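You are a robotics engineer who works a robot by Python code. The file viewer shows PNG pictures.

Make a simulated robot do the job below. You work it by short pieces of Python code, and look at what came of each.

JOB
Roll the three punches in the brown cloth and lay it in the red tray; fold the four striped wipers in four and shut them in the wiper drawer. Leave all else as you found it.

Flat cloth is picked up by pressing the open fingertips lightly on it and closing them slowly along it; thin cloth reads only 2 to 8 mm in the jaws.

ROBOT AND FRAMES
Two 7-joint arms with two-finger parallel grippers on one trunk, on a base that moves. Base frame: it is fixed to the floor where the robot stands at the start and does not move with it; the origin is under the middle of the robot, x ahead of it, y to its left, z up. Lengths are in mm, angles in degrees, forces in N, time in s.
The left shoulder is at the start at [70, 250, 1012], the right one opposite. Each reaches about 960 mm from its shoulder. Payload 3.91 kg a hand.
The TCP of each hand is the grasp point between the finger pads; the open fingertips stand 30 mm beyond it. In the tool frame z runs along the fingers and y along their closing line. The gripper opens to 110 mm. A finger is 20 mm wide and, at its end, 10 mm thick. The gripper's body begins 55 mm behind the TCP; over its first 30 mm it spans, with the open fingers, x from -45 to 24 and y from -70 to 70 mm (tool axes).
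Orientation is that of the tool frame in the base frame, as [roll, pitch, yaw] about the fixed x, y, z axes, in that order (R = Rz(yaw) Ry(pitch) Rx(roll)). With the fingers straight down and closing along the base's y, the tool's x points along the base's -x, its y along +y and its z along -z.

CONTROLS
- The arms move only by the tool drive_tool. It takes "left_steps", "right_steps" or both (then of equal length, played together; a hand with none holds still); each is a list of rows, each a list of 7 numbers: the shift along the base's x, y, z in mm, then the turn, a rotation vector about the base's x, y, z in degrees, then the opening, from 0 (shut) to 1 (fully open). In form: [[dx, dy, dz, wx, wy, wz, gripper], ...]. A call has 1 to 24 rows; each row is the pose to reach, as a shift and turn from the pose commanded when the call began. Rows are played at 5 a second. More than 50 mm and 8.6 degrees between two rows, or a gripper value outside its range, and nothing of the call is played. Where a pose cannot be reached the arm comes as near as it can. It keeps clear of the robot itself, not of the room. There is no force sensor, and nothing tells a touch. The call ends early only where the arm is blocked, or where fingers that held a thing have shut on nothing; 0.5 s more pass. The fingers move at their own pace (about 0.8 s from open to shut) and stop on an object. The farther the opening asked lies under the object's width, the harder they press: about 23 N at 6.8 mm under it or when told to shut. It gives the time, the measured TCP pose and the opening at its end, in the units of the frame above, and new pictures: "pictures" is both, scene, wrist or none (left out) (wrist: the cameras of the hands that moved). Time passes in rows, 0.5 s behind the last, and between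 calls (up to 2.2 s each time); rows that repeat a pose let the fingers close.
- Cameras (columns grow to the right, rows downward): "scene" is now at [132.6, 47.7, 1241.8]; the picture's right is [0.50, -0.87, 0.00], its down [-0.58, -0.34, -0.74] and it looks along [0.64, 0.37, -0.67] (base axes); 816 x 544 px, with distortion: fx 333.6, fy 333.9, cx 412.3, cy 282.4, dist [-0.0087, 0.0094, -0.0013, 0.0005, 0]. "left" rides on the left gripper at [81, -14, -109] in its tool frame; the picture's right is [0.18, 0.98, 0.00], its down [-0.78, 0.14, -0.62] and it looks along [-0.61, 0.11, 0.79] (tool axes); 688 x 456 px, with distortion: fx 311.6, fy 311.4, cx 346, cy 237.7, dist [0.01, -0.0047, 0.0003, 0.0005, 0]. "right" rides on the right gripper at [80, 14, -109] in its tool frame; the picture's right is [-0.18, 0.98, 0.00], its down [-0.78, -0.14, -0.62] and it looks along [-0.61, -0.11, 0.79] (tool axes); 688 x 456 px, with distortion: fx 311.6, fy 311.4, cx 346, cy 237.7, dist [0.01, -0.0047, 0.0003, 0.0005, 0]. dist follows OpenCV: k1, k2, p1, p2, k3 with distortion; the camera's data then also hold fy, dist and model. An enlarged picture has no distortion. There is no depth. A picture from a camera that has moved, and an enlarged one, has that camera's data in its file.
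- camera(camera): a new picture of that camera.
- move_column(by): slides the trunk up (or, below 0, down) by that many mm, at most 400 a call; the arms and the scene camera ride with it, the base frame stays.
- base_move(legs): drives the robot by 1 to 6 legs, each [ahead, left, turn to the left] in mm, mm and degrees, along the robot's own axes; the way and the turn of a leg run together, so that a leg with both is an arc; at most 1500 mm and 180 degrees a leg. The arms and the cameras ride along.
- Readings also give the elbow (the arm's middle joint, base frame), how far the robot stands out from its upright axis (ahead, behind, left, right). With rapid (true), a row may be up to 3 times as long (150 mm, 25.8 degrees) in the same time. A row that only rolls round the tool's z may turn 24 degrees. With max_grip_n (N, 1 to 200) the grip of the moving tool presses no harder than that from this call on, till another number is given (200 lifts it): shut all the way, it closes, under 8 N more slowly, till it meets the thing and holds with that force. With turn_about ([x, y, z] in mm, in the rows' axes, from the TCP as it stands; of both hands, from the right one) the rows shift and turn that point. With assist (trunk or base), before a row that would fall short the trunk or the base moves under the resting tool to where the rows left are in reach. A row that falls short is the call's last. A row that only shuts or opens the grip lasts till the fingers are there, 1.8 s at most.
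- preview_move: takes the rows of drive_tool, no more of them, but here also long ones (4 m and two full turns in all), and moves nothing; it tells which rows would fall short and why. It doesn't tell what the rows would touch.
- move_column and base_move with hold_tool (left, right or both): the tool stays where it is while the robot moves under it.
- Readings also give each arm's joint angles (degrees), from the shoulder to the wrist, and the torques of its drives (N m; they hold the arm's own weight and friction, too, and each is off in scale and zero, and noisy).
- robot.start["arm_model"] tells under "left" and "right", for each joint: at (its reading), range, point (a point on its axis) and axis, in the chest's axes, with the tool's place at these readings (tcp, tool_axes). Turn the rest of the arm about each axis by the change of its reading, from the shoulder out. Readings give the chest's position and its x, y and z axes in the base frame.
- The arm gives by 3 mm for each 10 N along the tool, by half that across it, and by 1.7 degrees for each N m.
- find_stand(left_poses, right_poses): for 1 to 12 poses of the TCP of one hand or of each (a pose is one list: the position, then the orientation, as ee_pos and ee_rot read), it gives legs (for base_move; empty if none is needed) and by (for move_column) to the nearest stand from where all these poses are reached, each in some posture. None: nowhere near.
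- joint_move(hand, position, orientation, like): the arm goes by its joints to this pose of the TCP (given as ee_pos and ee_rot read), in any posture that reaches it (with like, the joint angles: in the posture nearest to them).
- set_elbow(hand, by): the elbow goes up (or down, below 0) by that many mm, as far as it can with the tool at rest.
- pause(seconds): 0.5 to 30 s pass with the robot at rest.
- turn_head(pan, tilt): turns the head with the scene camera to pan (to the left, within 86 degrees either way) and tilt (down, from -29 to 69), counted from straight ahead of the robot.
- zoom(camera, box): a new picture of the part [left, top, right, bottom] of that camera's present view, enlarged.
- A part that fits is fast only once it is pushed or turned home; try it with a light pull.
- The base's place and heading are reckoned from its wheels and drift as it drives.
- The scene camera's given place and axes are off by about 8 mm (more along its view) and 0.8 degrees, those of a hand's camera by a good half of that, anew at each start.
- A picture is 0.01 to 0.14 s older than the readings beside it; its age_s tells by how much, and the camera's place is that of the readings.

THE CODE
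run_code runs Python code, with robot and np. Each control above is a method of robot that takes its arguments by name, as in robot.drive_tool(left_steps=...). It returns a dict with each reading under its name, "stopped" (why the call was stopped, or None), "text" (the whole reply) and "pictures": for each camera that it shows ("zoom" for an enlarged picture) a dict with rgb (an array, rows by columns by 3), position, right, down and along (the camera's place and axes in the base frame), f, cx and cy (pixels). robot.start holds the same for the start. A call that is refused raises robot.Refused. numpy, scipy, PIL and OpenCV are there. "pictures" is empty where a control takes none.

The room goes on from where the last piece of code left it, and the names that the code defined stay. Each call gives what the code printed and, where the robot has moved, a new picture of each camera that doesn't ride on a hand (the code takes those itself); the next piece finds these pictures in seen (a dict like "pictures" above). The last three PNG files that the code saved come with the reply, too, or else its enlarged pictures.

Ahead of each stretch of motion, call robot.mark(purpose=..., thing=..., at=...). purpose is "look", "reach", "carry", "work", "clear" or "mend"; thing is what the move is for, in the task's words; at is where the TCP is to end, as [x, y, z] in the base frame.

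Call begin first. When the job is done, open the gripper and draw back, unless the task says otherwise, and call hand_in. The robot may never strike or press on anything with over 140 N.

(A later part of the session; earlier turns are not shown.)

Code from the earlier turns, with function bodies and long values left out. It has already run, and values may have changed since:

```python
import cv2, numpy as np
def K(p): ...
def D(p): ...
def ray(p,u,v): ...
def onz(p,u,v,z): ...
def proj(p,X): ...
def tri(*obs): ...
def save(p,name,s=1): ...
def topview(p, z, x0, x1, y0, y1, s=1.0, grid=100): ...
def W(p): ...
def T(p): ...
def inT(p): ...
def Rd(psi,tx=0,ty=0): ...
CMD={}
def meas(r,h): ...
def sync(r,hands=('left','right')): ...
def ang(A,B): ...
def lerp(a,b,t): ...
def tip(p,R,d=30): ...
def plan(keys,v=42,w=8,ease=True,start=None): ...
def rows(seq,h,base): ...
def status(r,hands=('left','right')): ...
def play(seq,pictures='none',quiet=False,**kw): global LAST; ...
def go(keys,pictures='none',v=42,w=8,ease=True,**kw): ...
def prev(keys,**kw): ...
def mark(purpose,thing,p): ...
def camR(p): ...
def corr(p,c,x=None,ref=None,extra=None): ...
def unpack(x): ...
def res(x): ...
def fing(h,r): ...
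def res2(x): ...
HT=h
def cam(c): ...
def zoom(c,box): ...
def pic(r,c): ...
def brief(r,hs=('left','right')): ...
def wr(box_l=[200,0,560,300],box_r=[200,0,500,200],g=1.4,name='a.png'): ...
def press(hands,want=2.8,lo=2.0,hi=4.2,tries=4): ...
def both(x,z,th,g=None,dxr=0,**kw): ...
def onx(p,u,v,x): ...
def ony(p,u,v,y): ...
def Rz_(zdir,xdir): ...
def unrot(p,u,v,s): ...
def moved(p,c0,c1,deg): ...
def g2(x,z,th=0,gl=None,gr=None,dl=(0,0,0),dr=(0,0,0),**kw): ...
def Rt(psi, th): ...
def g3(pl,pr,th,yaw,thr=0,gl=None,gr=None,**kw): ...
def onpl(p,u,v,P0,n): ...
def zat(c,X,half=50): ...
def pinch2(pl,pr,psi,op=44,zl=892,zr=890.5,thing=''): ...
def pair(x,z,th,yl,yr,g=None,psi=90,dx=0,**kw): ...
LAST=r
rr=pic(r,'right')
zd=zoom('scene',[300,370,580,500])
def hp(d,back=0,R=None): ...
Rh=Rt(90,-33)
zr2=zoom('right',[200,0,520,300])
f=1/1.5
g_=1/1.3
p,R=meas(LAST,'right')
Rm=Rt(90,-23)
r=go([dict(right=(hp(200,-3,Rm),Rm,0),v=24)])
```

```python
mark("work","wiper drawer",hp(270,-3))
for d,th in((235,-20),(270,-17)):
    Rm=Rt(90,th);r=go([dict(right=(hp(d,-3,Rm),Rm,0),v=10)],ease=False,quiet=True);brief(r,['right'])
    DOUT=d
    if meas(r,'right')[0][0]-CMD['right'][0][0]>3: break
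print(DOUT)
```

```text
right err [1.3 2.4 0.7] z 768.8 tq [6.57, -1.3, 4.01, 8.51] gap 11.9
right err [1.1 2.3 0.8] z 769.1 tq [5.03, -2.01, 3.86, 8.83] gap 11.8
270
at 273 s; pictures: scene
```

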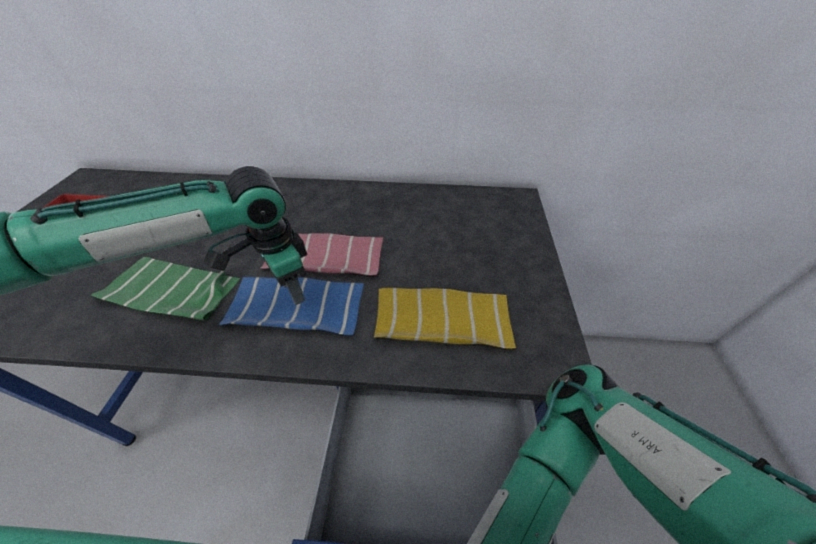

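```python
Rm=CMD['right'][1]
ks=[dict(right=(hp(270,-3,Rm),Rm,32),gv=12),dict(right=(hp(270,60,Rm),Rm,34),r=15,v=25),dict(right=([95,-880,900],Rt(90,-10),40),r=25),dict(right=([300,-930,965],Rd(60),44),r=60),dict(right=([572,-856,975],Rd(0),48))]
prev(ks)
```

```text
21 rows: right hand would fall short: row 7, 8, 9, 10, 11, 12, 13, 14, 15, 16, 17, 18, 19, 20, 21 (row 7: the arm would meet the robot's body; short by 32.0 mm and 3.0 degrees; another posture of the arm reaches the last pose; with assist the robot looks for a place from which the rows are in reach)
at 273 s; pictures: scene
```

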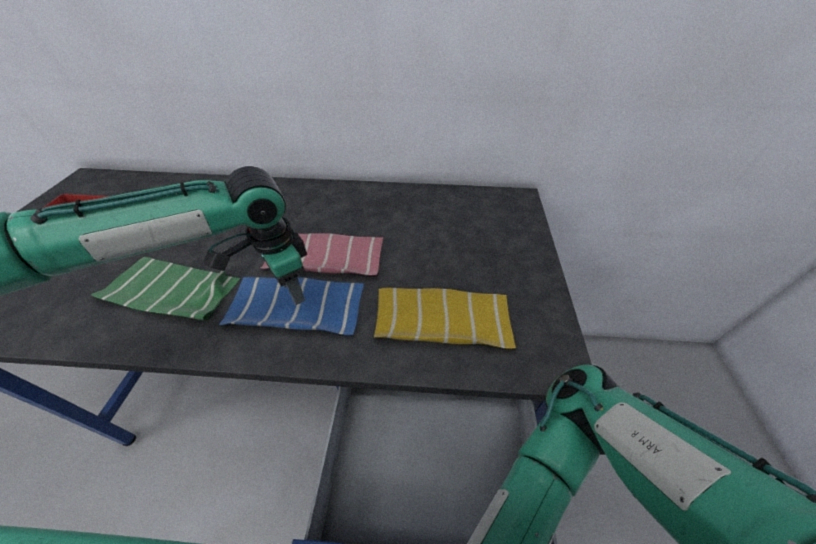

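```python
def kt(P,R,g,**kw): return dict(right=(tip(P,R),R,g),**kw)
ks=[dict(right=(hp(270,-3,Rm),Rm,32),gv=12),kt([90,-842,780],Rt(90,-5),32,r=12,v=25),kt([98,-846,820],Rt(90,22),32,r=12),kt([125,-855,862],Rt(90,34),32,r=15),kt([300,-900,925],Rt(70,15),44,r=60),dict(right=([572,-856,975],Rd(0),48))]
prev(ks[:4]);prev(ks)
```

```text
10 rows: every row is in reach
23 rows: every row is in reach
at 273 s; pictures: scene
```

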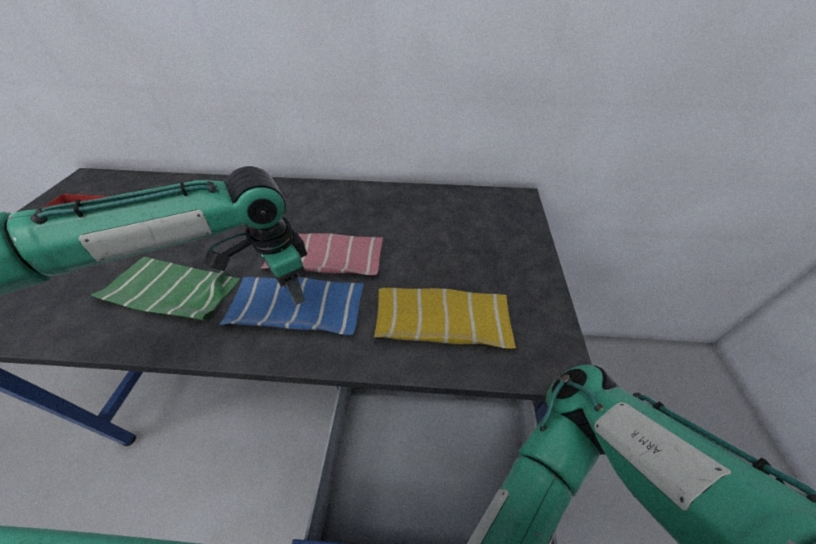

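```python
def hand_pts(q,h):
    p,R,g=q;pts=[]
    for s in(-1,1):
        for z_,t in((30,10),(18,10),(5,15),(-10,15),(-30,16),(-55,16)):
            for x in(-10,10): pts+=[[x,s*g/2,z_],[x,s*(g/2+t),z_]]
    for z_ in(-55,-70,-85,-110):
        for x in(-45,-10,24):
            for y in np.linspace(-70,70,9): pts.append([x,y,z_])
    for x in(-70,):
        for y in(-22,22):
            for z_ in(-75,-125): pts.append([x,y,z_])
    yc=-14 if h=='left' else 14
    for x in(62,105):
        for y in(-22,22):
            for z_ in(-95,-140): pts.append([x,yc+y,z_])
    for a_ in np.linspace(0,2*np.pi,12,endpoint=False):
        for z_ in(-130,-190): pts.append([55*np.cos(a_),55*np.sin(a_),z_])
    return p+np.array(pts)@R.T
def clear(seq,h,boxes):
    best={}
    full=[CMD[h]]+[q[h] for q in seq]
    for i in range(len(full)-1):
        for t in(.33,.66,1):
            P=hand_pts(lerp(full[i],full[i+1],t),h)
            for n,(lo,hi) in boxes.items():
                d=np.linalg.norm(np.maximum(0,np.maximum(np.array(lo)-P,P-np.array(hi))),axis=1).min()
                if n not in best or d<best[n][0]: best[n]=(round(float(d),1),i)
    return best
BOX={'front':([133,-1055,700],[153,-620,828]),'table':([396,-1150,825],[1120,440,862])}
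ks=[dict(right=(hp(270,-3,Rm),Rm,30),gv=12),kt([88,-842,780],Rt(90,-5),30,r=12,v=25),kt([86,-846,824],Rt(90,22),22,r=12),kt([115,-855,868],Rt(90,35),22,r=15),kt([300,-900,925],Rt(70,15),40,r=60),dict(right=([572,-856,975],Rd(0),48))]
print(clear(plan(ks),'right',BOX));prev(ks)
```

```text
{'front': (10.3, 2), 'table': (60.8, 16)}
24 rows: every row is in reach
at 273 s; pictures: scene
```

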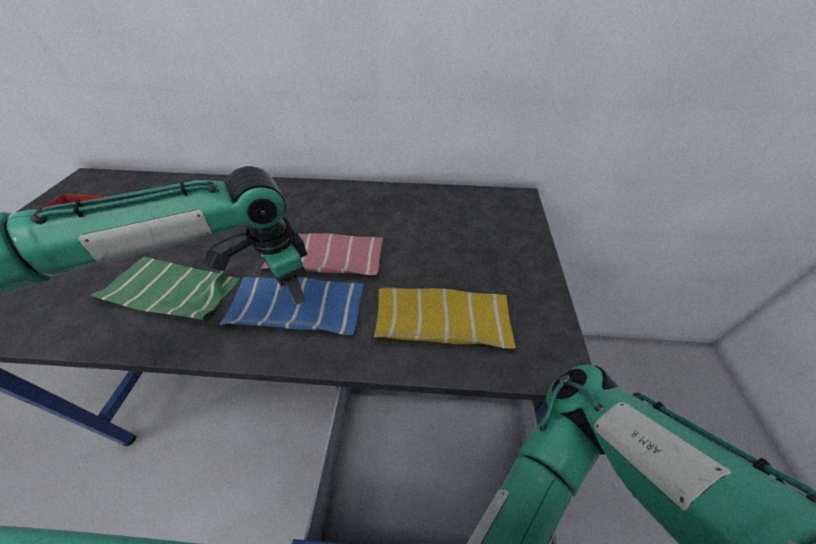

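```python
mark("reach","yellow striped wiper",[572,-856,975])
r=go(ks,pictures='wrist');rr=pic(r,'right')
r=robot.turn_head(pan=5,tilt=62);LAST=r
sg=pic(r,'scene');save(rr,'a.png',1.3)
zd2=zoom('scene',[270,270,610,500]);save(np.clip(zd2['rgb']*1.4,0,255),'b.png',1.3)
save(topview(rr,HT+3,470,680,-1040,-680,2.5,50),'c.png')
```

```text
t 279.7 rows 24
 right: pos [ 571.5 -854.5  975.4] err [-0.5  1.5  0.4] angerr 0.2 gap 47.7 q [80, 18, -92, 87, -99, 84, 69]
at 281 s; pictures: scene, a.png, b.png, c.png
```

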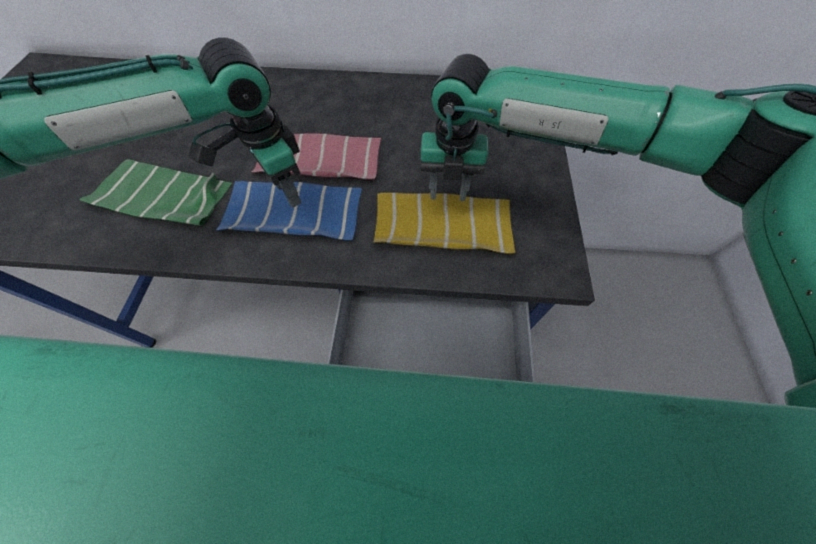

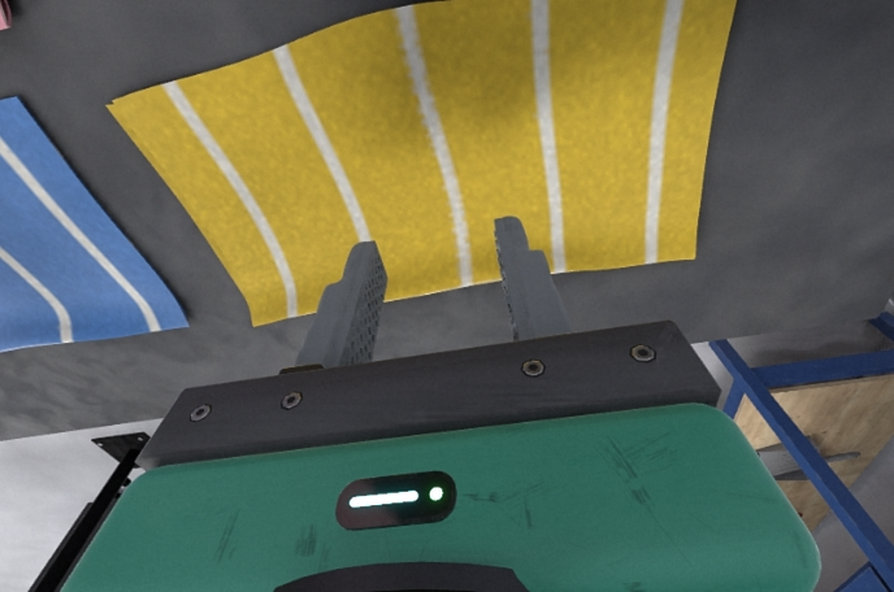

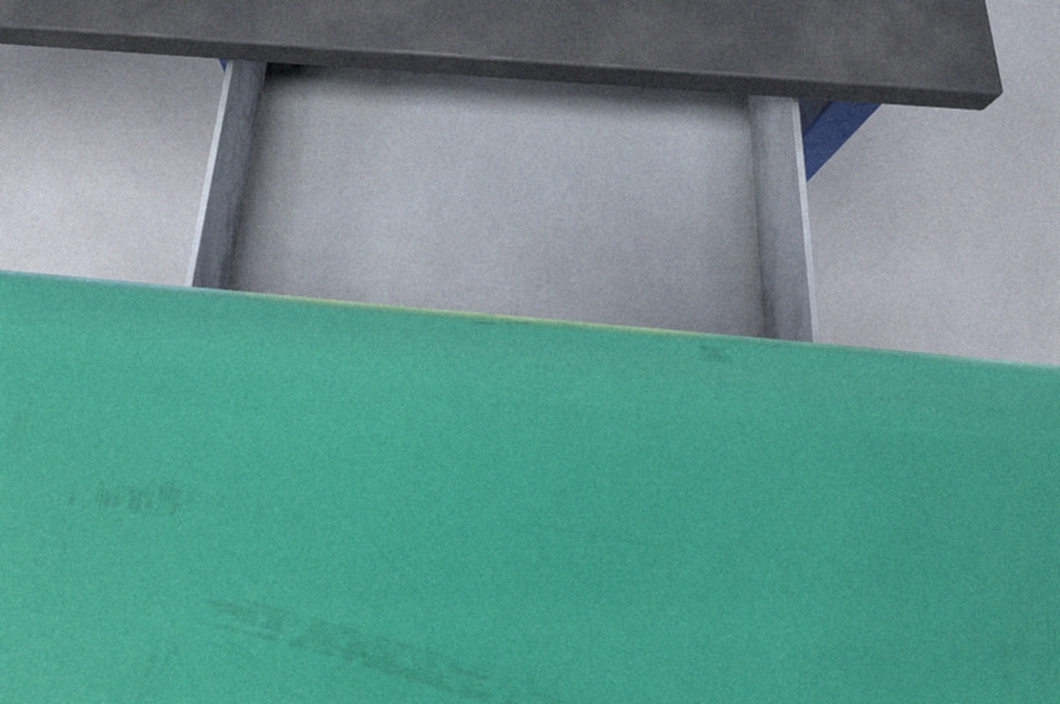

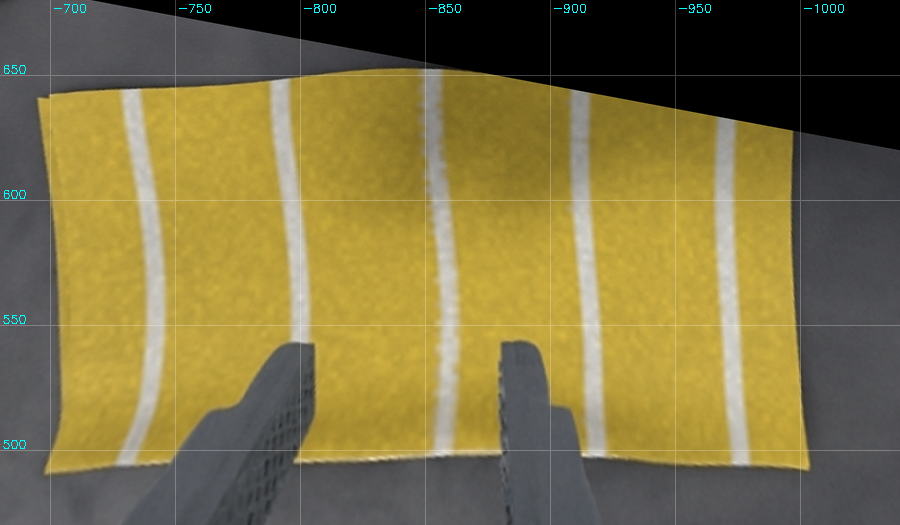

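```python
f=1/1.3
for zr_ in(805,815,825):
    L_=onz(zd2,213*f,165*f,zr_);R_=onz(zd2,803*f,200*f,zr_);print(zr_,L_,R_,'floor',ony(zd2,248*f,165*f,L_[1]-2)[2],ony(zd2,757*f,200*f,R_[1]+2)[2])
def pinch1(h,p,psi,op=50,z=893,thing='',R=None):
    R=Rd(psi) if R is None else R
    P=lambda zz:tip([p[0],p[1],zz-30],R)
    mark("reach",thing,P(z))
    r=go([{h:(P(z+12),R,op),'v':26},{h:(P(z),R,op),'v':8}],quiet=True)
    press([h],3.3,2.2,5)
    mark("work",thing,P(z))
    r=go([{h:(None,None,0),'gv':5.5}],ease=False,quiet=True);brief(r,[h])
    return r
r=pinch1('right',[575,-851.5],0.5,50,892,"yellow striped wiper")
save(zoom('right',[150,0,560,300]),'a.png',1.2)
r=go([dict(right=([575,-851.5,950],None,0),v=22)])
save(zoom('right',[150,0,560,300]),'b.png',1.2);save(zoom('scene',[360,160,540,280]),'c.png')
```

```text
805 [ 331.6 -643.7  805. ] [  335.9 -1042.7   805. ] floor 711.8304981671635 706.116941943782
815 [ 328.1 -646.4  815. ] [  332.3 -1039.4   815. ] floor 723.3801295802072 717.7283932487849
825 [ 324.6 -649.1  825. ] [  328.7 -1036.    825. ] floor 734.929760993251 729.339844553787
right err [-0.3  2.1  3. ] z 895.0 tq [20.4, 2.81, 7.98, 1.62] gap 47.9
right err [-0.   1.8  3. ] z 895.0 tq [20.4, 1.48, 8.17, 1.91] gap 11.1
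t 287.9 rows 4
 right: pos [ 574.6 -850.7  950. ] err [-0.4  0.8  0. ] angerr 0.2 gap 10.8 q [78, 17, -93, 85, -101, 82, 68]
at 288 s; pictures: scene, a.png, b.png, c.png
```

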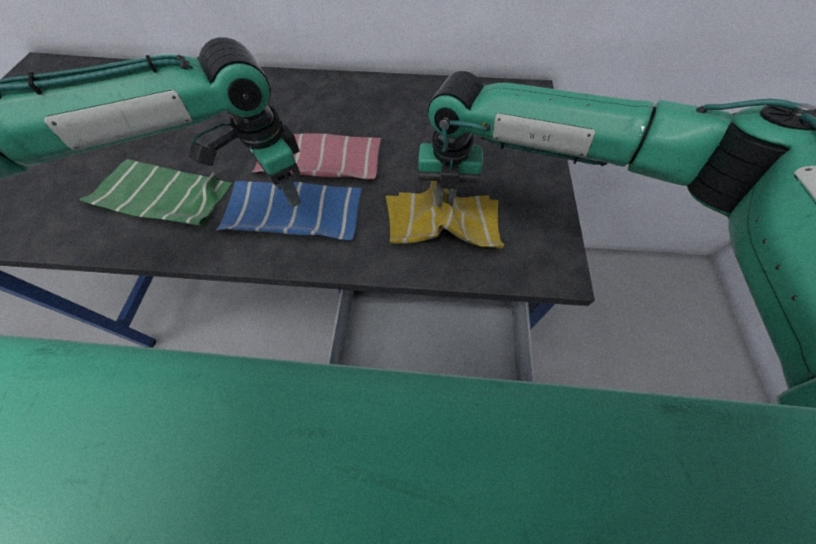

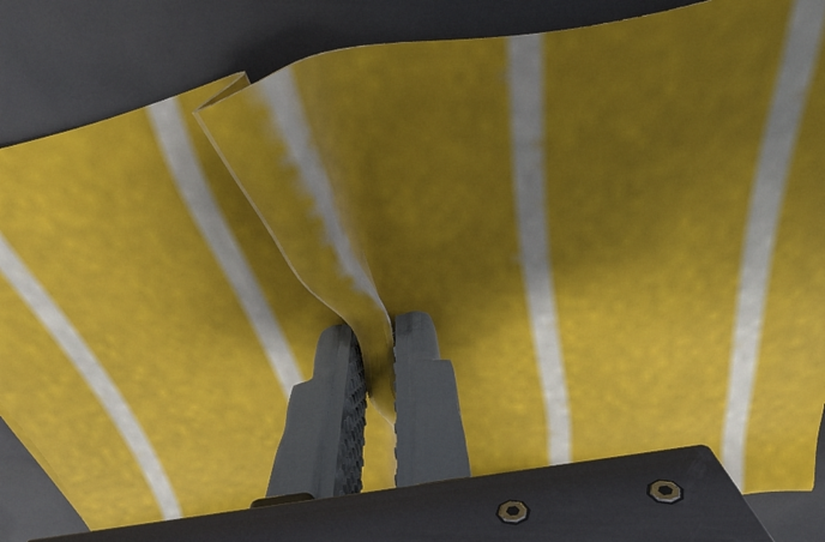

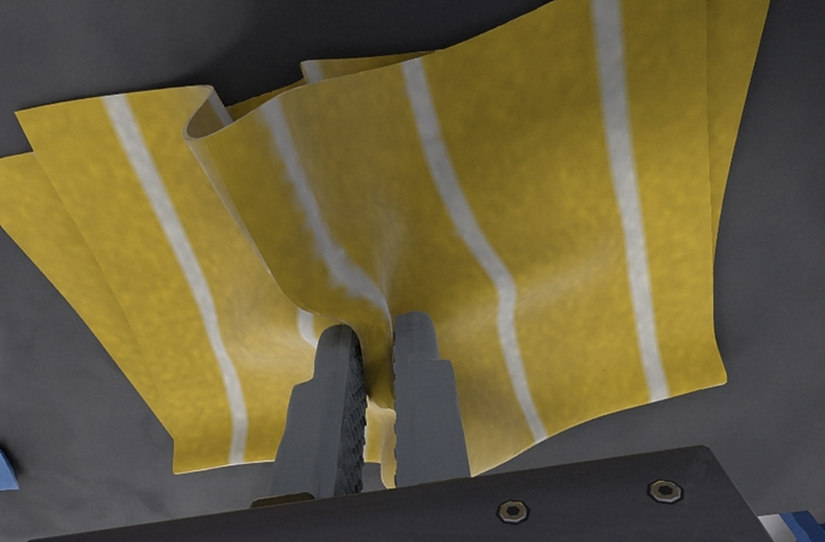

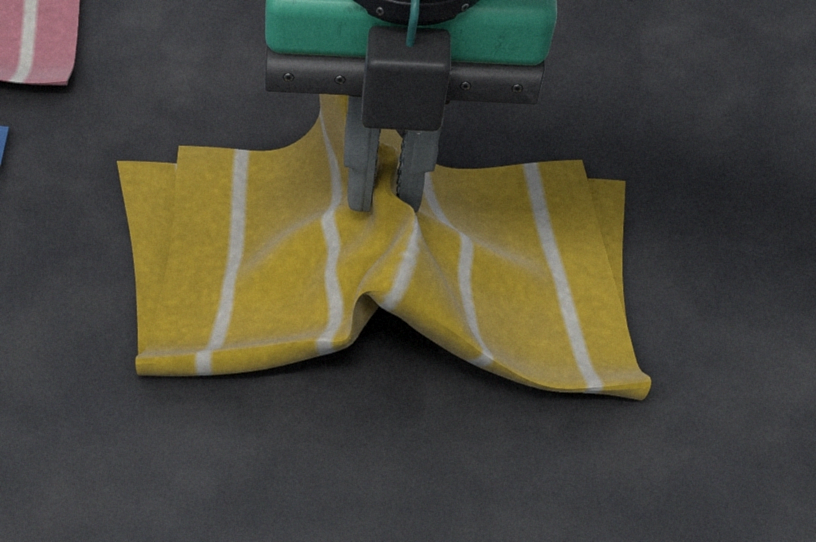

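```python
zs=zoom('scene',[360,160,540,280]);rr=cam('right');save(rr,'b.png',1.5)
save(np.hstack([topview(zs,HT+3,470,690,-1020,-690,2,50),topview(rr,HT+3,470,690,-1020,-690,2,50)]),'a.png')
lh=cam('left');save(lh,'c.png',1.2)
```

```text
at 288 s; pictures: b.png, a.png, c.png
```

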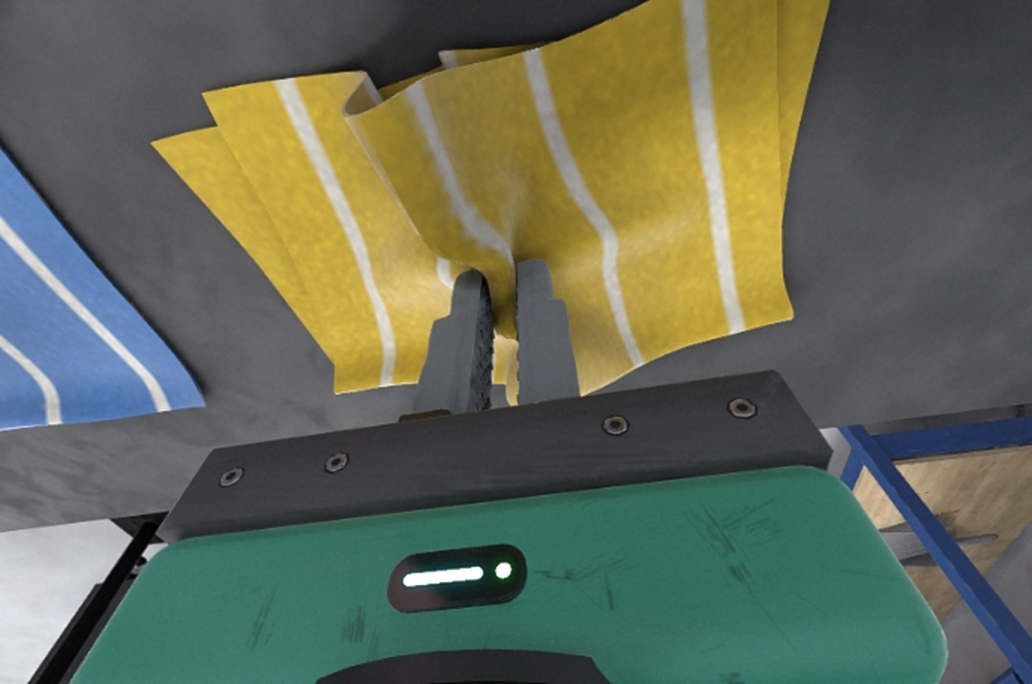

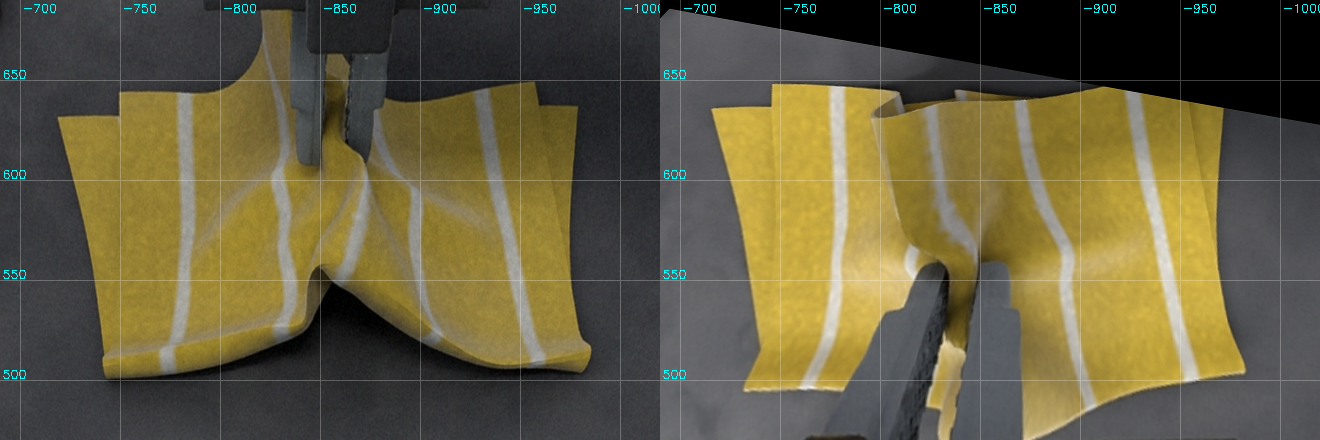

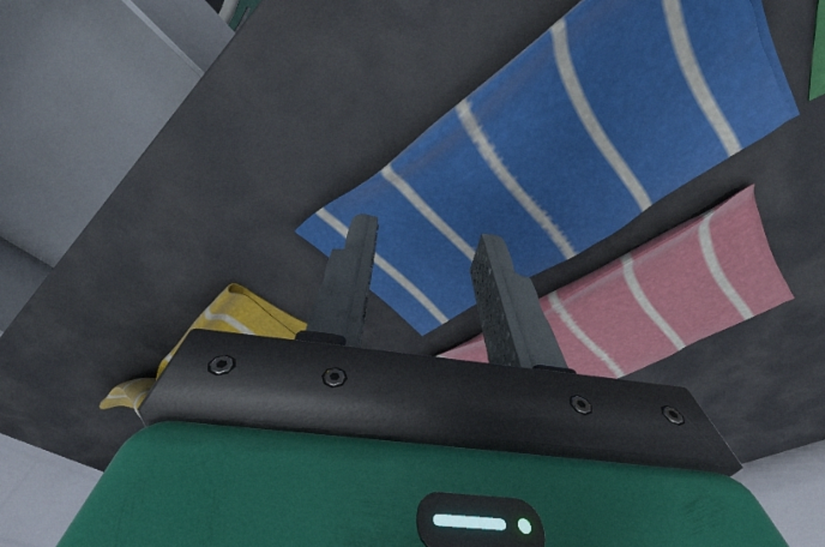

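```python
a=zoom('right',[270,150,410,290]);save(np.clip(a['rgb']*1.5,0,255),'a.png',1.5)
b=zoom('scene',[420,175,480,240]);save(np.clip(b['rgb']*1.5,0,255),'b.png',1.2)
print(LAST['right_finger_gap'],a['rgb'].shape,b['rgb'].shape)
```

```text
10.8 (452, 688, 3) (542, 816, 3)
at 288 s; pictures: a.png, b.png
```

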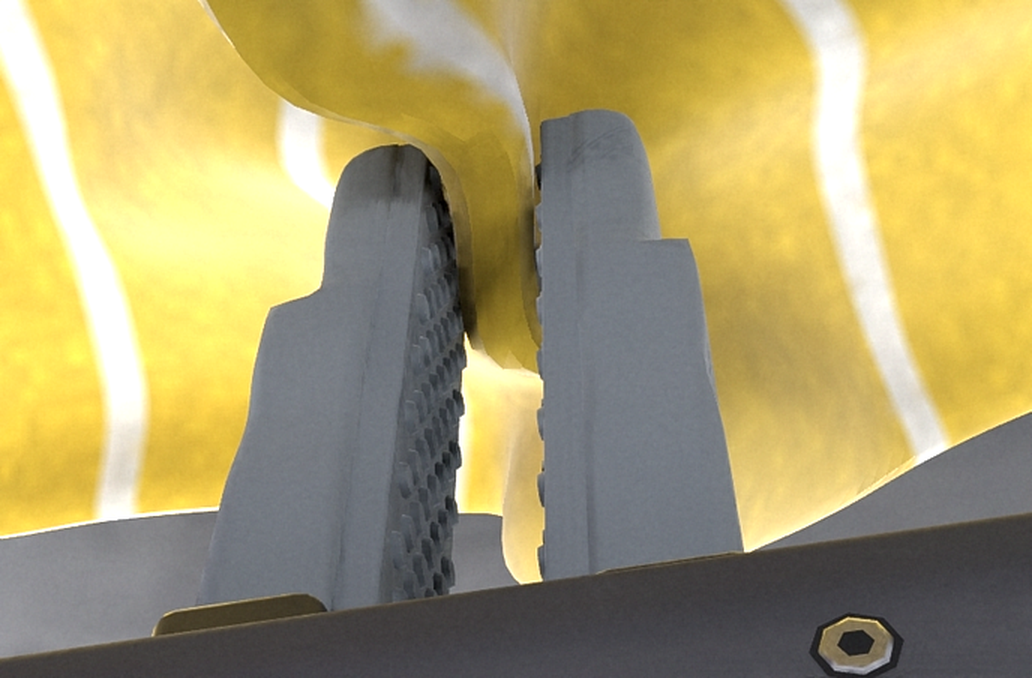

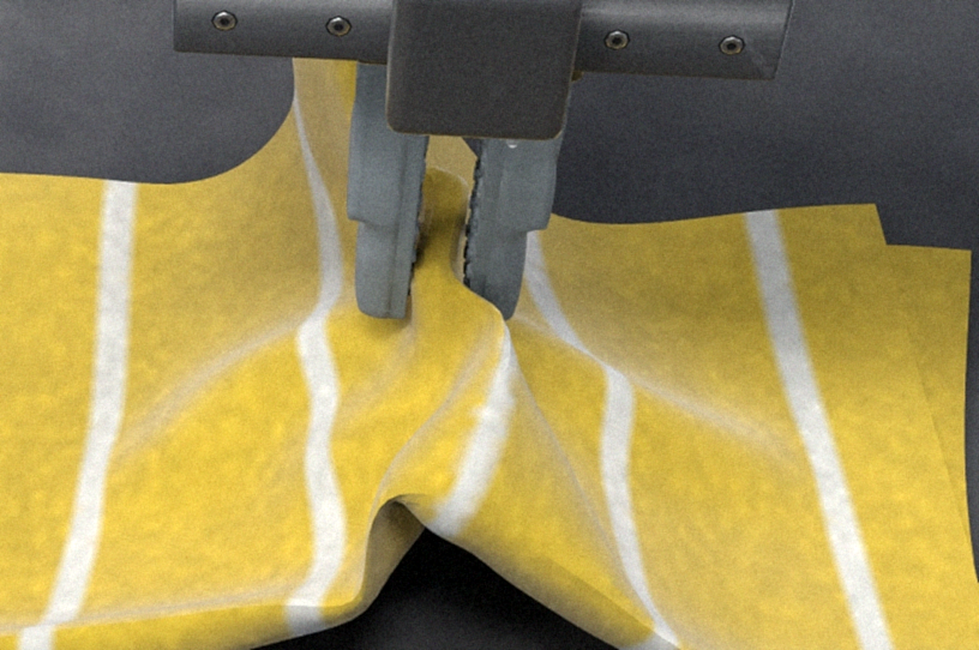

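```python
mark("mend","yellow striped wiper",[578,-850,940])
r=go([dict(right=([575,-851.5,915],None,0),v=18),dict(right=([575,-851.5,912],None,44),gv=12)],ease=False,quiet=True)
ks=[dict(right=([575,-860,965],Rd(-8),50),left=([530,-590,1000],Rd(120),55),r=20),dict(left=([578,-756,945],Rd(90),90),right=([578,-950,945],Rd(-90),90))]
prev(ks);r=go(ks,pictures='wrist')
lh,rr=pic(r,'left'),pic(r,'right');zs=zoom('scene',[360,160,540,280]);save(zs,'b.png',1.2)
save(np.hstack([topview(lh,HT+3,470,690,-900,-680,2,50),topview(zs,HT+3,470,690,-1020,-690,2,50),topview(rr,HT+3,470,690,-1020,-800,2,50)]),'a.png')
```

```text
13 rows: every row is in reach
t 292.9 rows 13
 left: pos [ 578.4 -755.7  944.8] err [ 0.4  0.3 -0.2] angerr 0.2 gap 90.9 q [77, 26, -92, 90, 78, -82, -24]
 right: pos [ 578.  -949.5  945. ] err [-0.   0.5  0. ] angerr 0.1 gap 90.9 q [74, 29, -88, 91, -104, 85, 152]
at 293 s; pictures: scene, b.png, a.png
```

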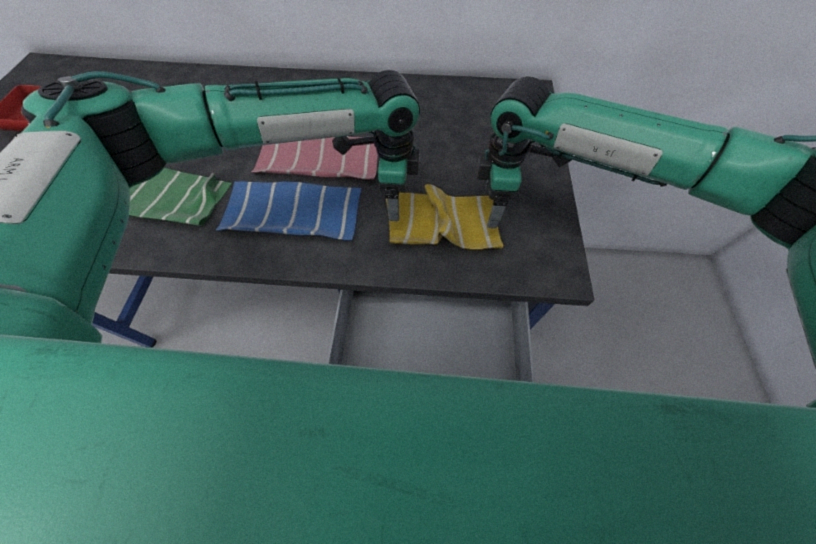

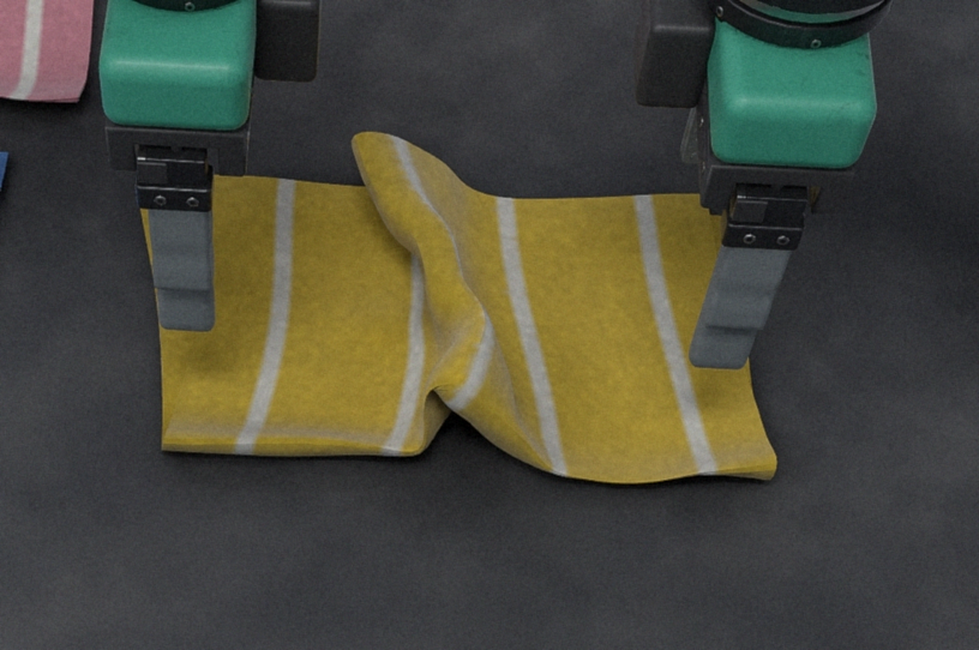

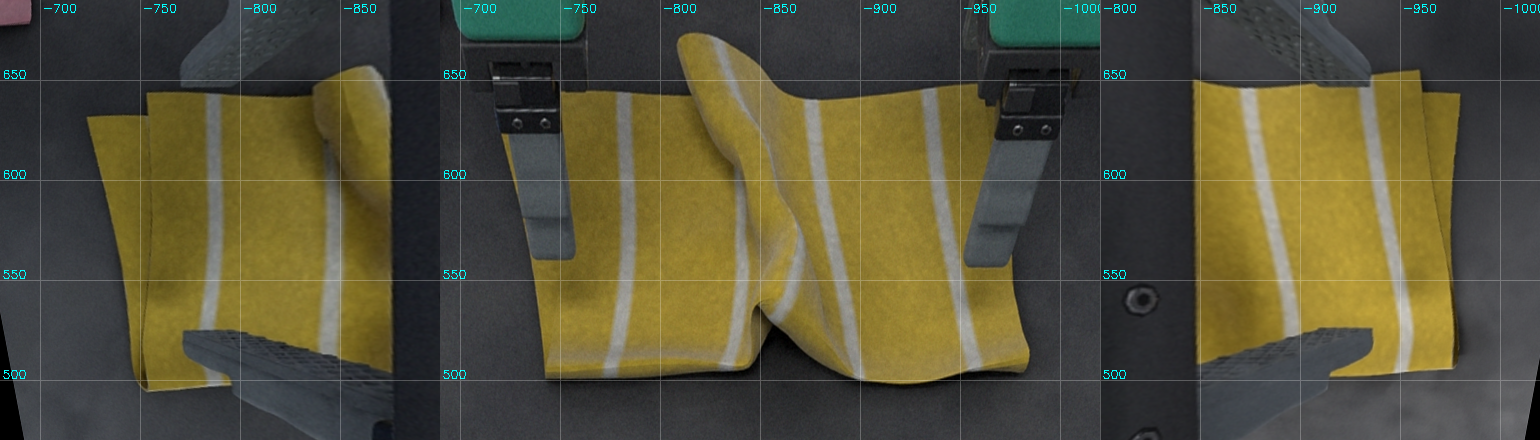

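```python
mark("mend","yellow striped wiper",[578,-856,893])
r=go([dict(left=([578,-770,906],),right=([580,-946,905],),v=24),dict(left=([578,-770,894],),right=([580,-946,893],),v=8)],quiet=True);brief(r)
press(['left','right'],2.4,1.6,3.6)
zl_,zr_=CMD['left'][0][2],CMD['right'][0][2]
r=go([dict(left=([578,-722,zl_],),right=([578,-990,zr_],),v=9)]);brief(r)
zs=zoom('scene',[350,160,550,280]);save(zs,'b.png',1.2);lh,rr=cam('left'),cam('right');save(np.hstack([lh['rgb'],rr['rgb']]),'a.png',1.2)
```

```text
left err [0.6 0.5 2.7] z 896.7 tq [30.32, 1.75, 2.73, 2.92] gap 90.0
right err [0.  0.8 2.3] z 895.3 tq [18.91, 2.47, 7.54, 2.66] gap 87.6
left err [0.6 0.5 2.7] z 896.7 tq [30.32, 1.75, 2.73, 2.92] gap 90.0
right err [0.  0.8 2.3] z 895.3 tq [18.91, 2.47, 7.54, 2.66] gap 87.6
t 297.0 rows 7
 left: pos [ 578.3 -723.2  896.8] err [ 0.3 -1.2  2.8] angerr 0.3 gap 89.7 q [74, 29, -94, 89, 76, -78, -27]
 right: pos [ 577.9 -987.7  895.8] err [-0.1  2.3  2.8] angerr 0.5 gap 87.8 q [71, 32, -90, 90, -106, 79, 147]
left err [ 0.3 -1.2  2.8] z 896.8 tq [29.56, 5.36, 2.09, 2.17] gap 89.7
right err [-0.1  2.3  2.8] z 895.8 tq [18.95, 6.07, 7.15, 2.01] gap 87.8
at 297 s; pictures: scene, b.png, a.png
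```

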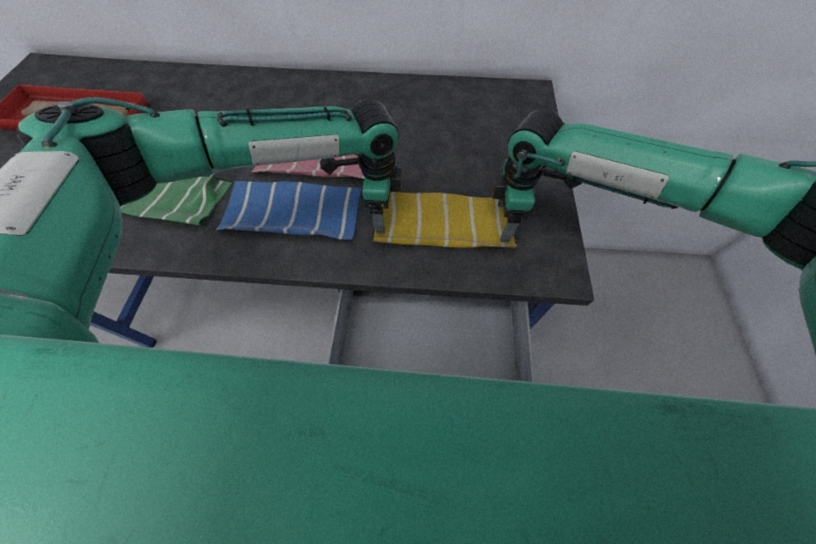

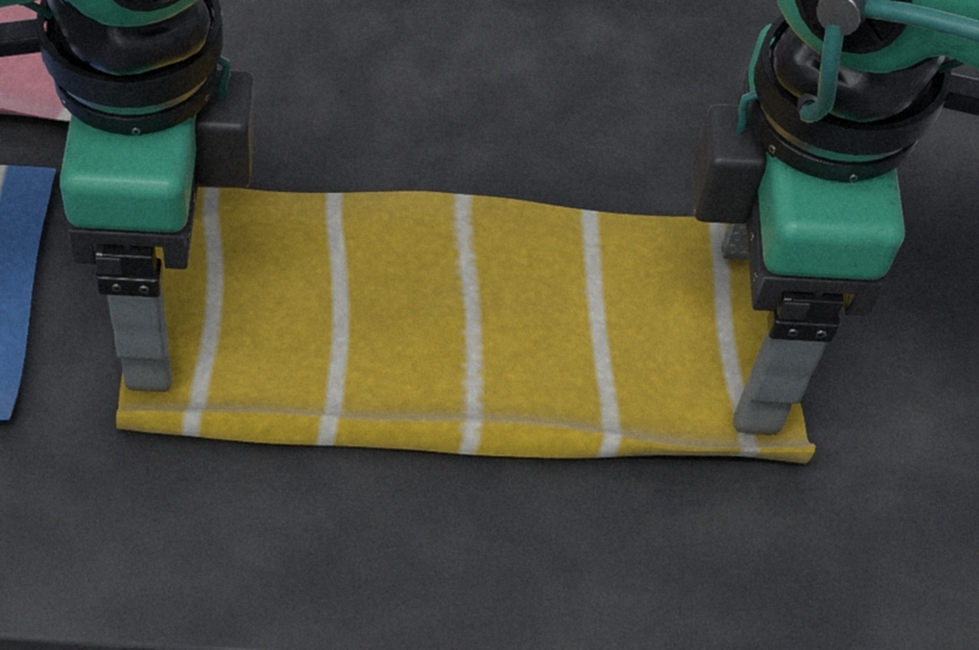

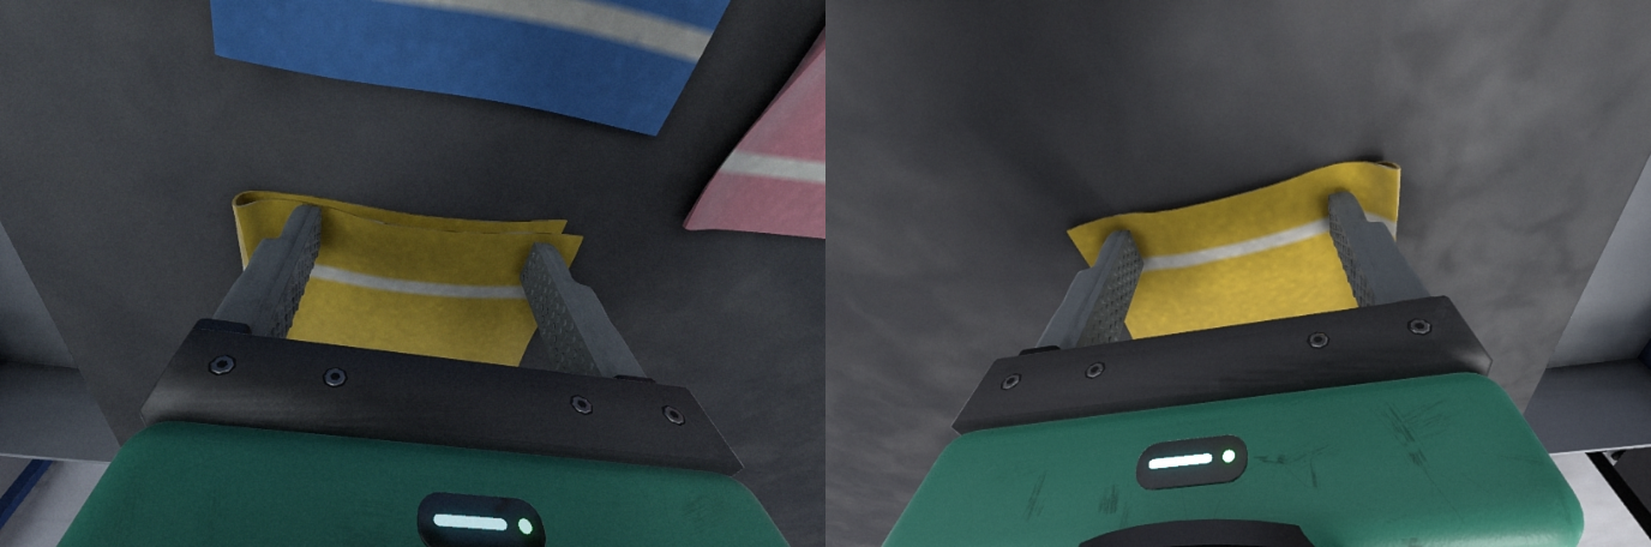

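```python
mark("mend","yellow striped wiper",[572,-858,960])
ks=[dict(left=([578,-722,925],),right=([578,-990,925],),r=15,v=25),dict(left=([570,-520,985],Rd(180),44),right=([572,-858,965],Rd(0),44))]
r=go(ks,pictures='wrist')
lh,rr=pic(r,'left'),pic(r,'right')
save(topview(rr,HT+3,470,680,-1040,-680,3,10),'a.png');save(topview(lh,HT+3,470,720,-700,-320,2.5,50),'b.png')
save(zoom('right',[40,0,420,130]),'c.png',1.5)
```

```text
t 301.2 rows 14
 left: pos [ 570.  -518.9  985.3] err [0.  1.1 0.3] angerr 0.2 gap 43.1 q [77, 54, -86, 99, 81, -84, 46]
 right: pos [ 571.7 -856.2  965.1] err [-0.3  1.8  0.1] angerr 0.1 gap 43.5 q [80, 18, -93, 87, -100, 83, 69]
at 301 s; pictures: scene, a.png, b.png, c.png
```

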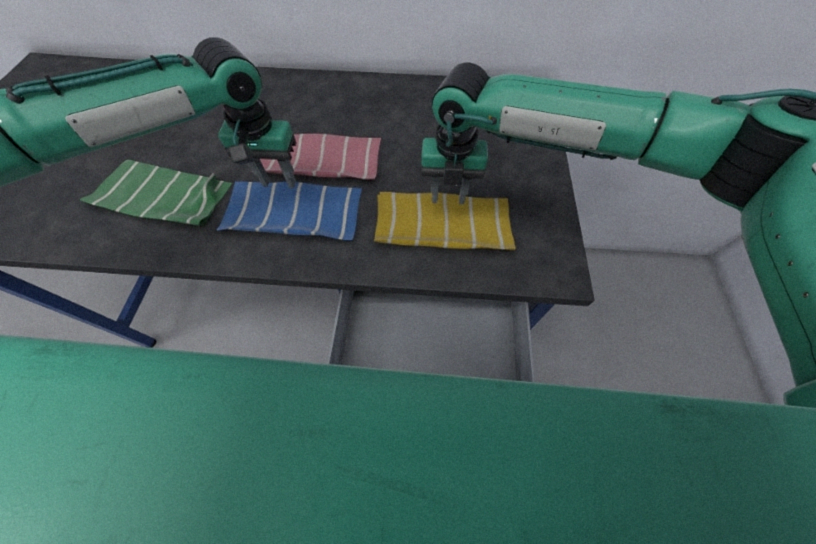

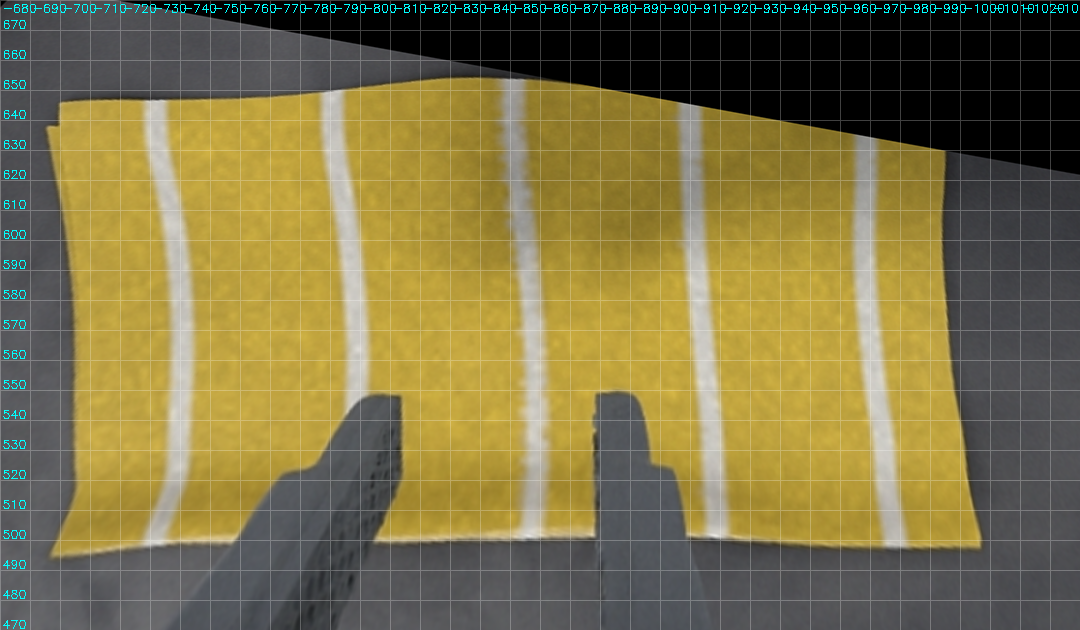

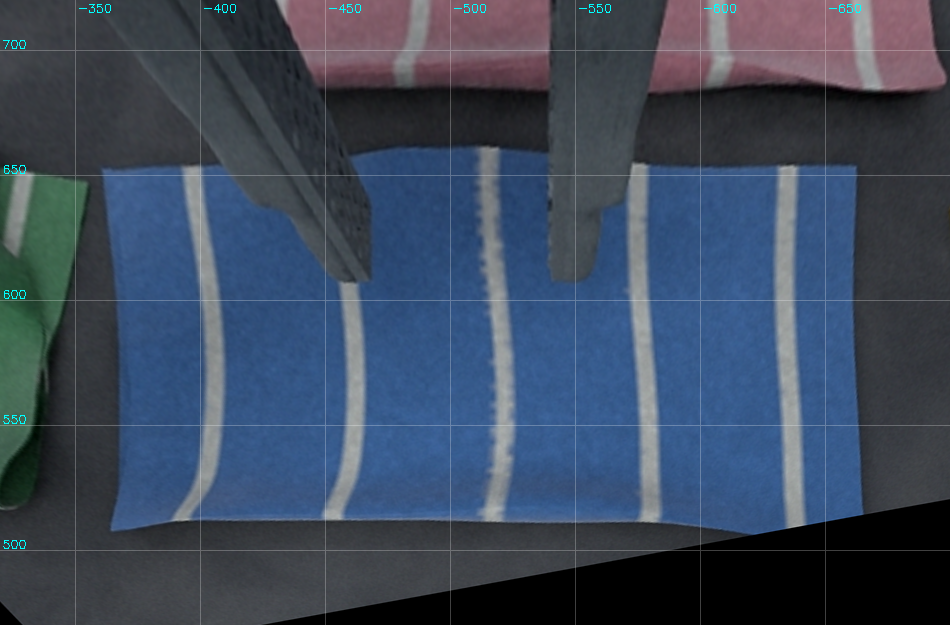

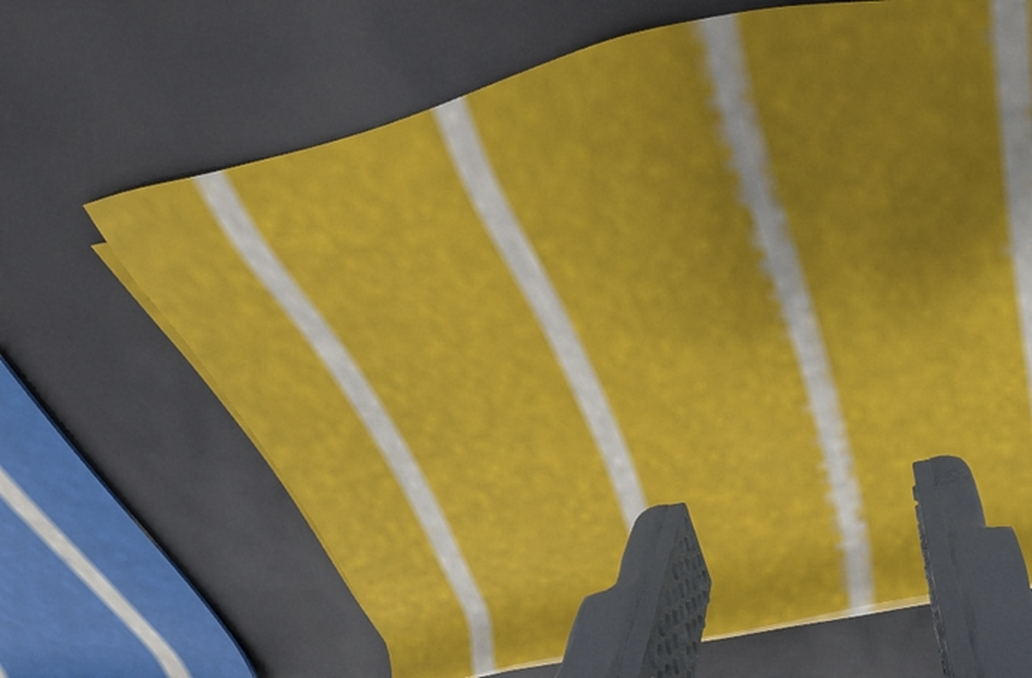

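```python
r=pinch1('right',[572,-847.8],2,44,892,"yellow striped wiper")
save(np.clip(zoom('right',[150,0,560,300])['rgb']*1.3,0,255),'a.png',1.3);save(np.clip(zoom('scene',[380,160,520,260])['rgb']*1.3,0,255),'c.png')
```

```text
right err [-0.7  1.5  3.2] z 895.2 tq [19.77, 1.01, 8.15, 2.12] gap 43.4
right err [-0.3  1.4  3.3] z 895.3 tq [19.77, 1.43, 7.51, 2.76] gap 5.7
at 310 s; pictures: scene, a.png, c.png
```

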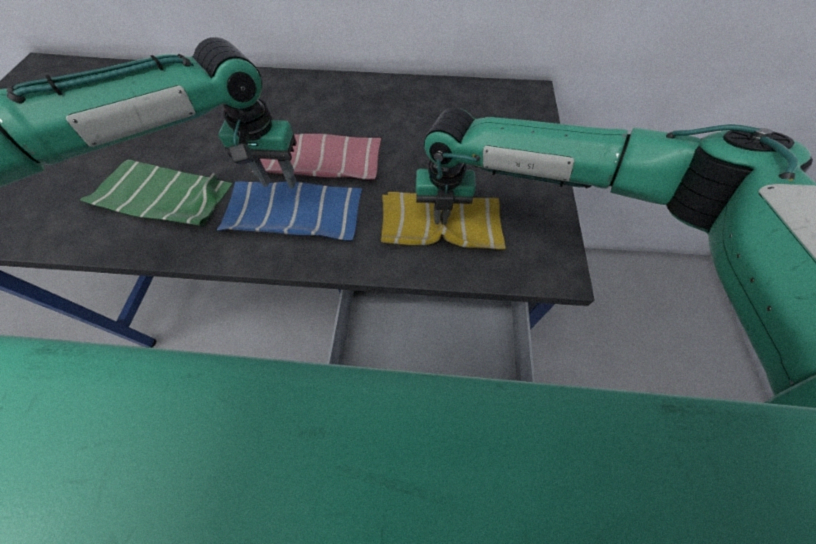

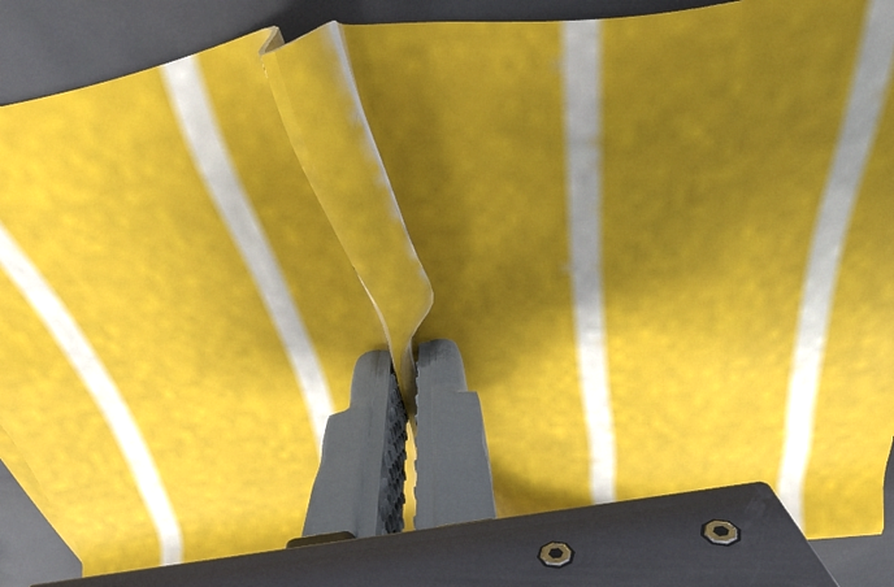

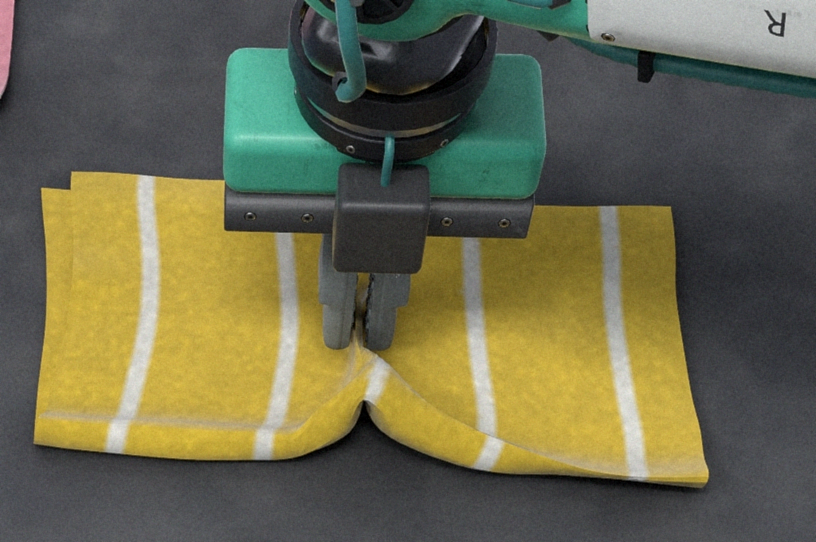

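```python
mark("work","yellow striped wiper",[572,-847,930])
r=go([dict(right=([572,-847.8,930],None,0),v=14)])
save(np.clip(zoom('right',[150,0,560,300])['rgb']*1.3,0,255),'a.png',1.3);save(np.clip(zoom('scene',[380,160,520,260])['rgb']*1.3,0,255),'c.png')
```

```text
t 311.6 rows 4
 right: pos [ 571.3 -847.   930.2] err [-0.7  0.8  0.2] angerr 0.1 gap 3.4 q [77, 16, -94, 84, -102, 81, 66]
at 312 s; pictures: scene, a.png, c.png
```

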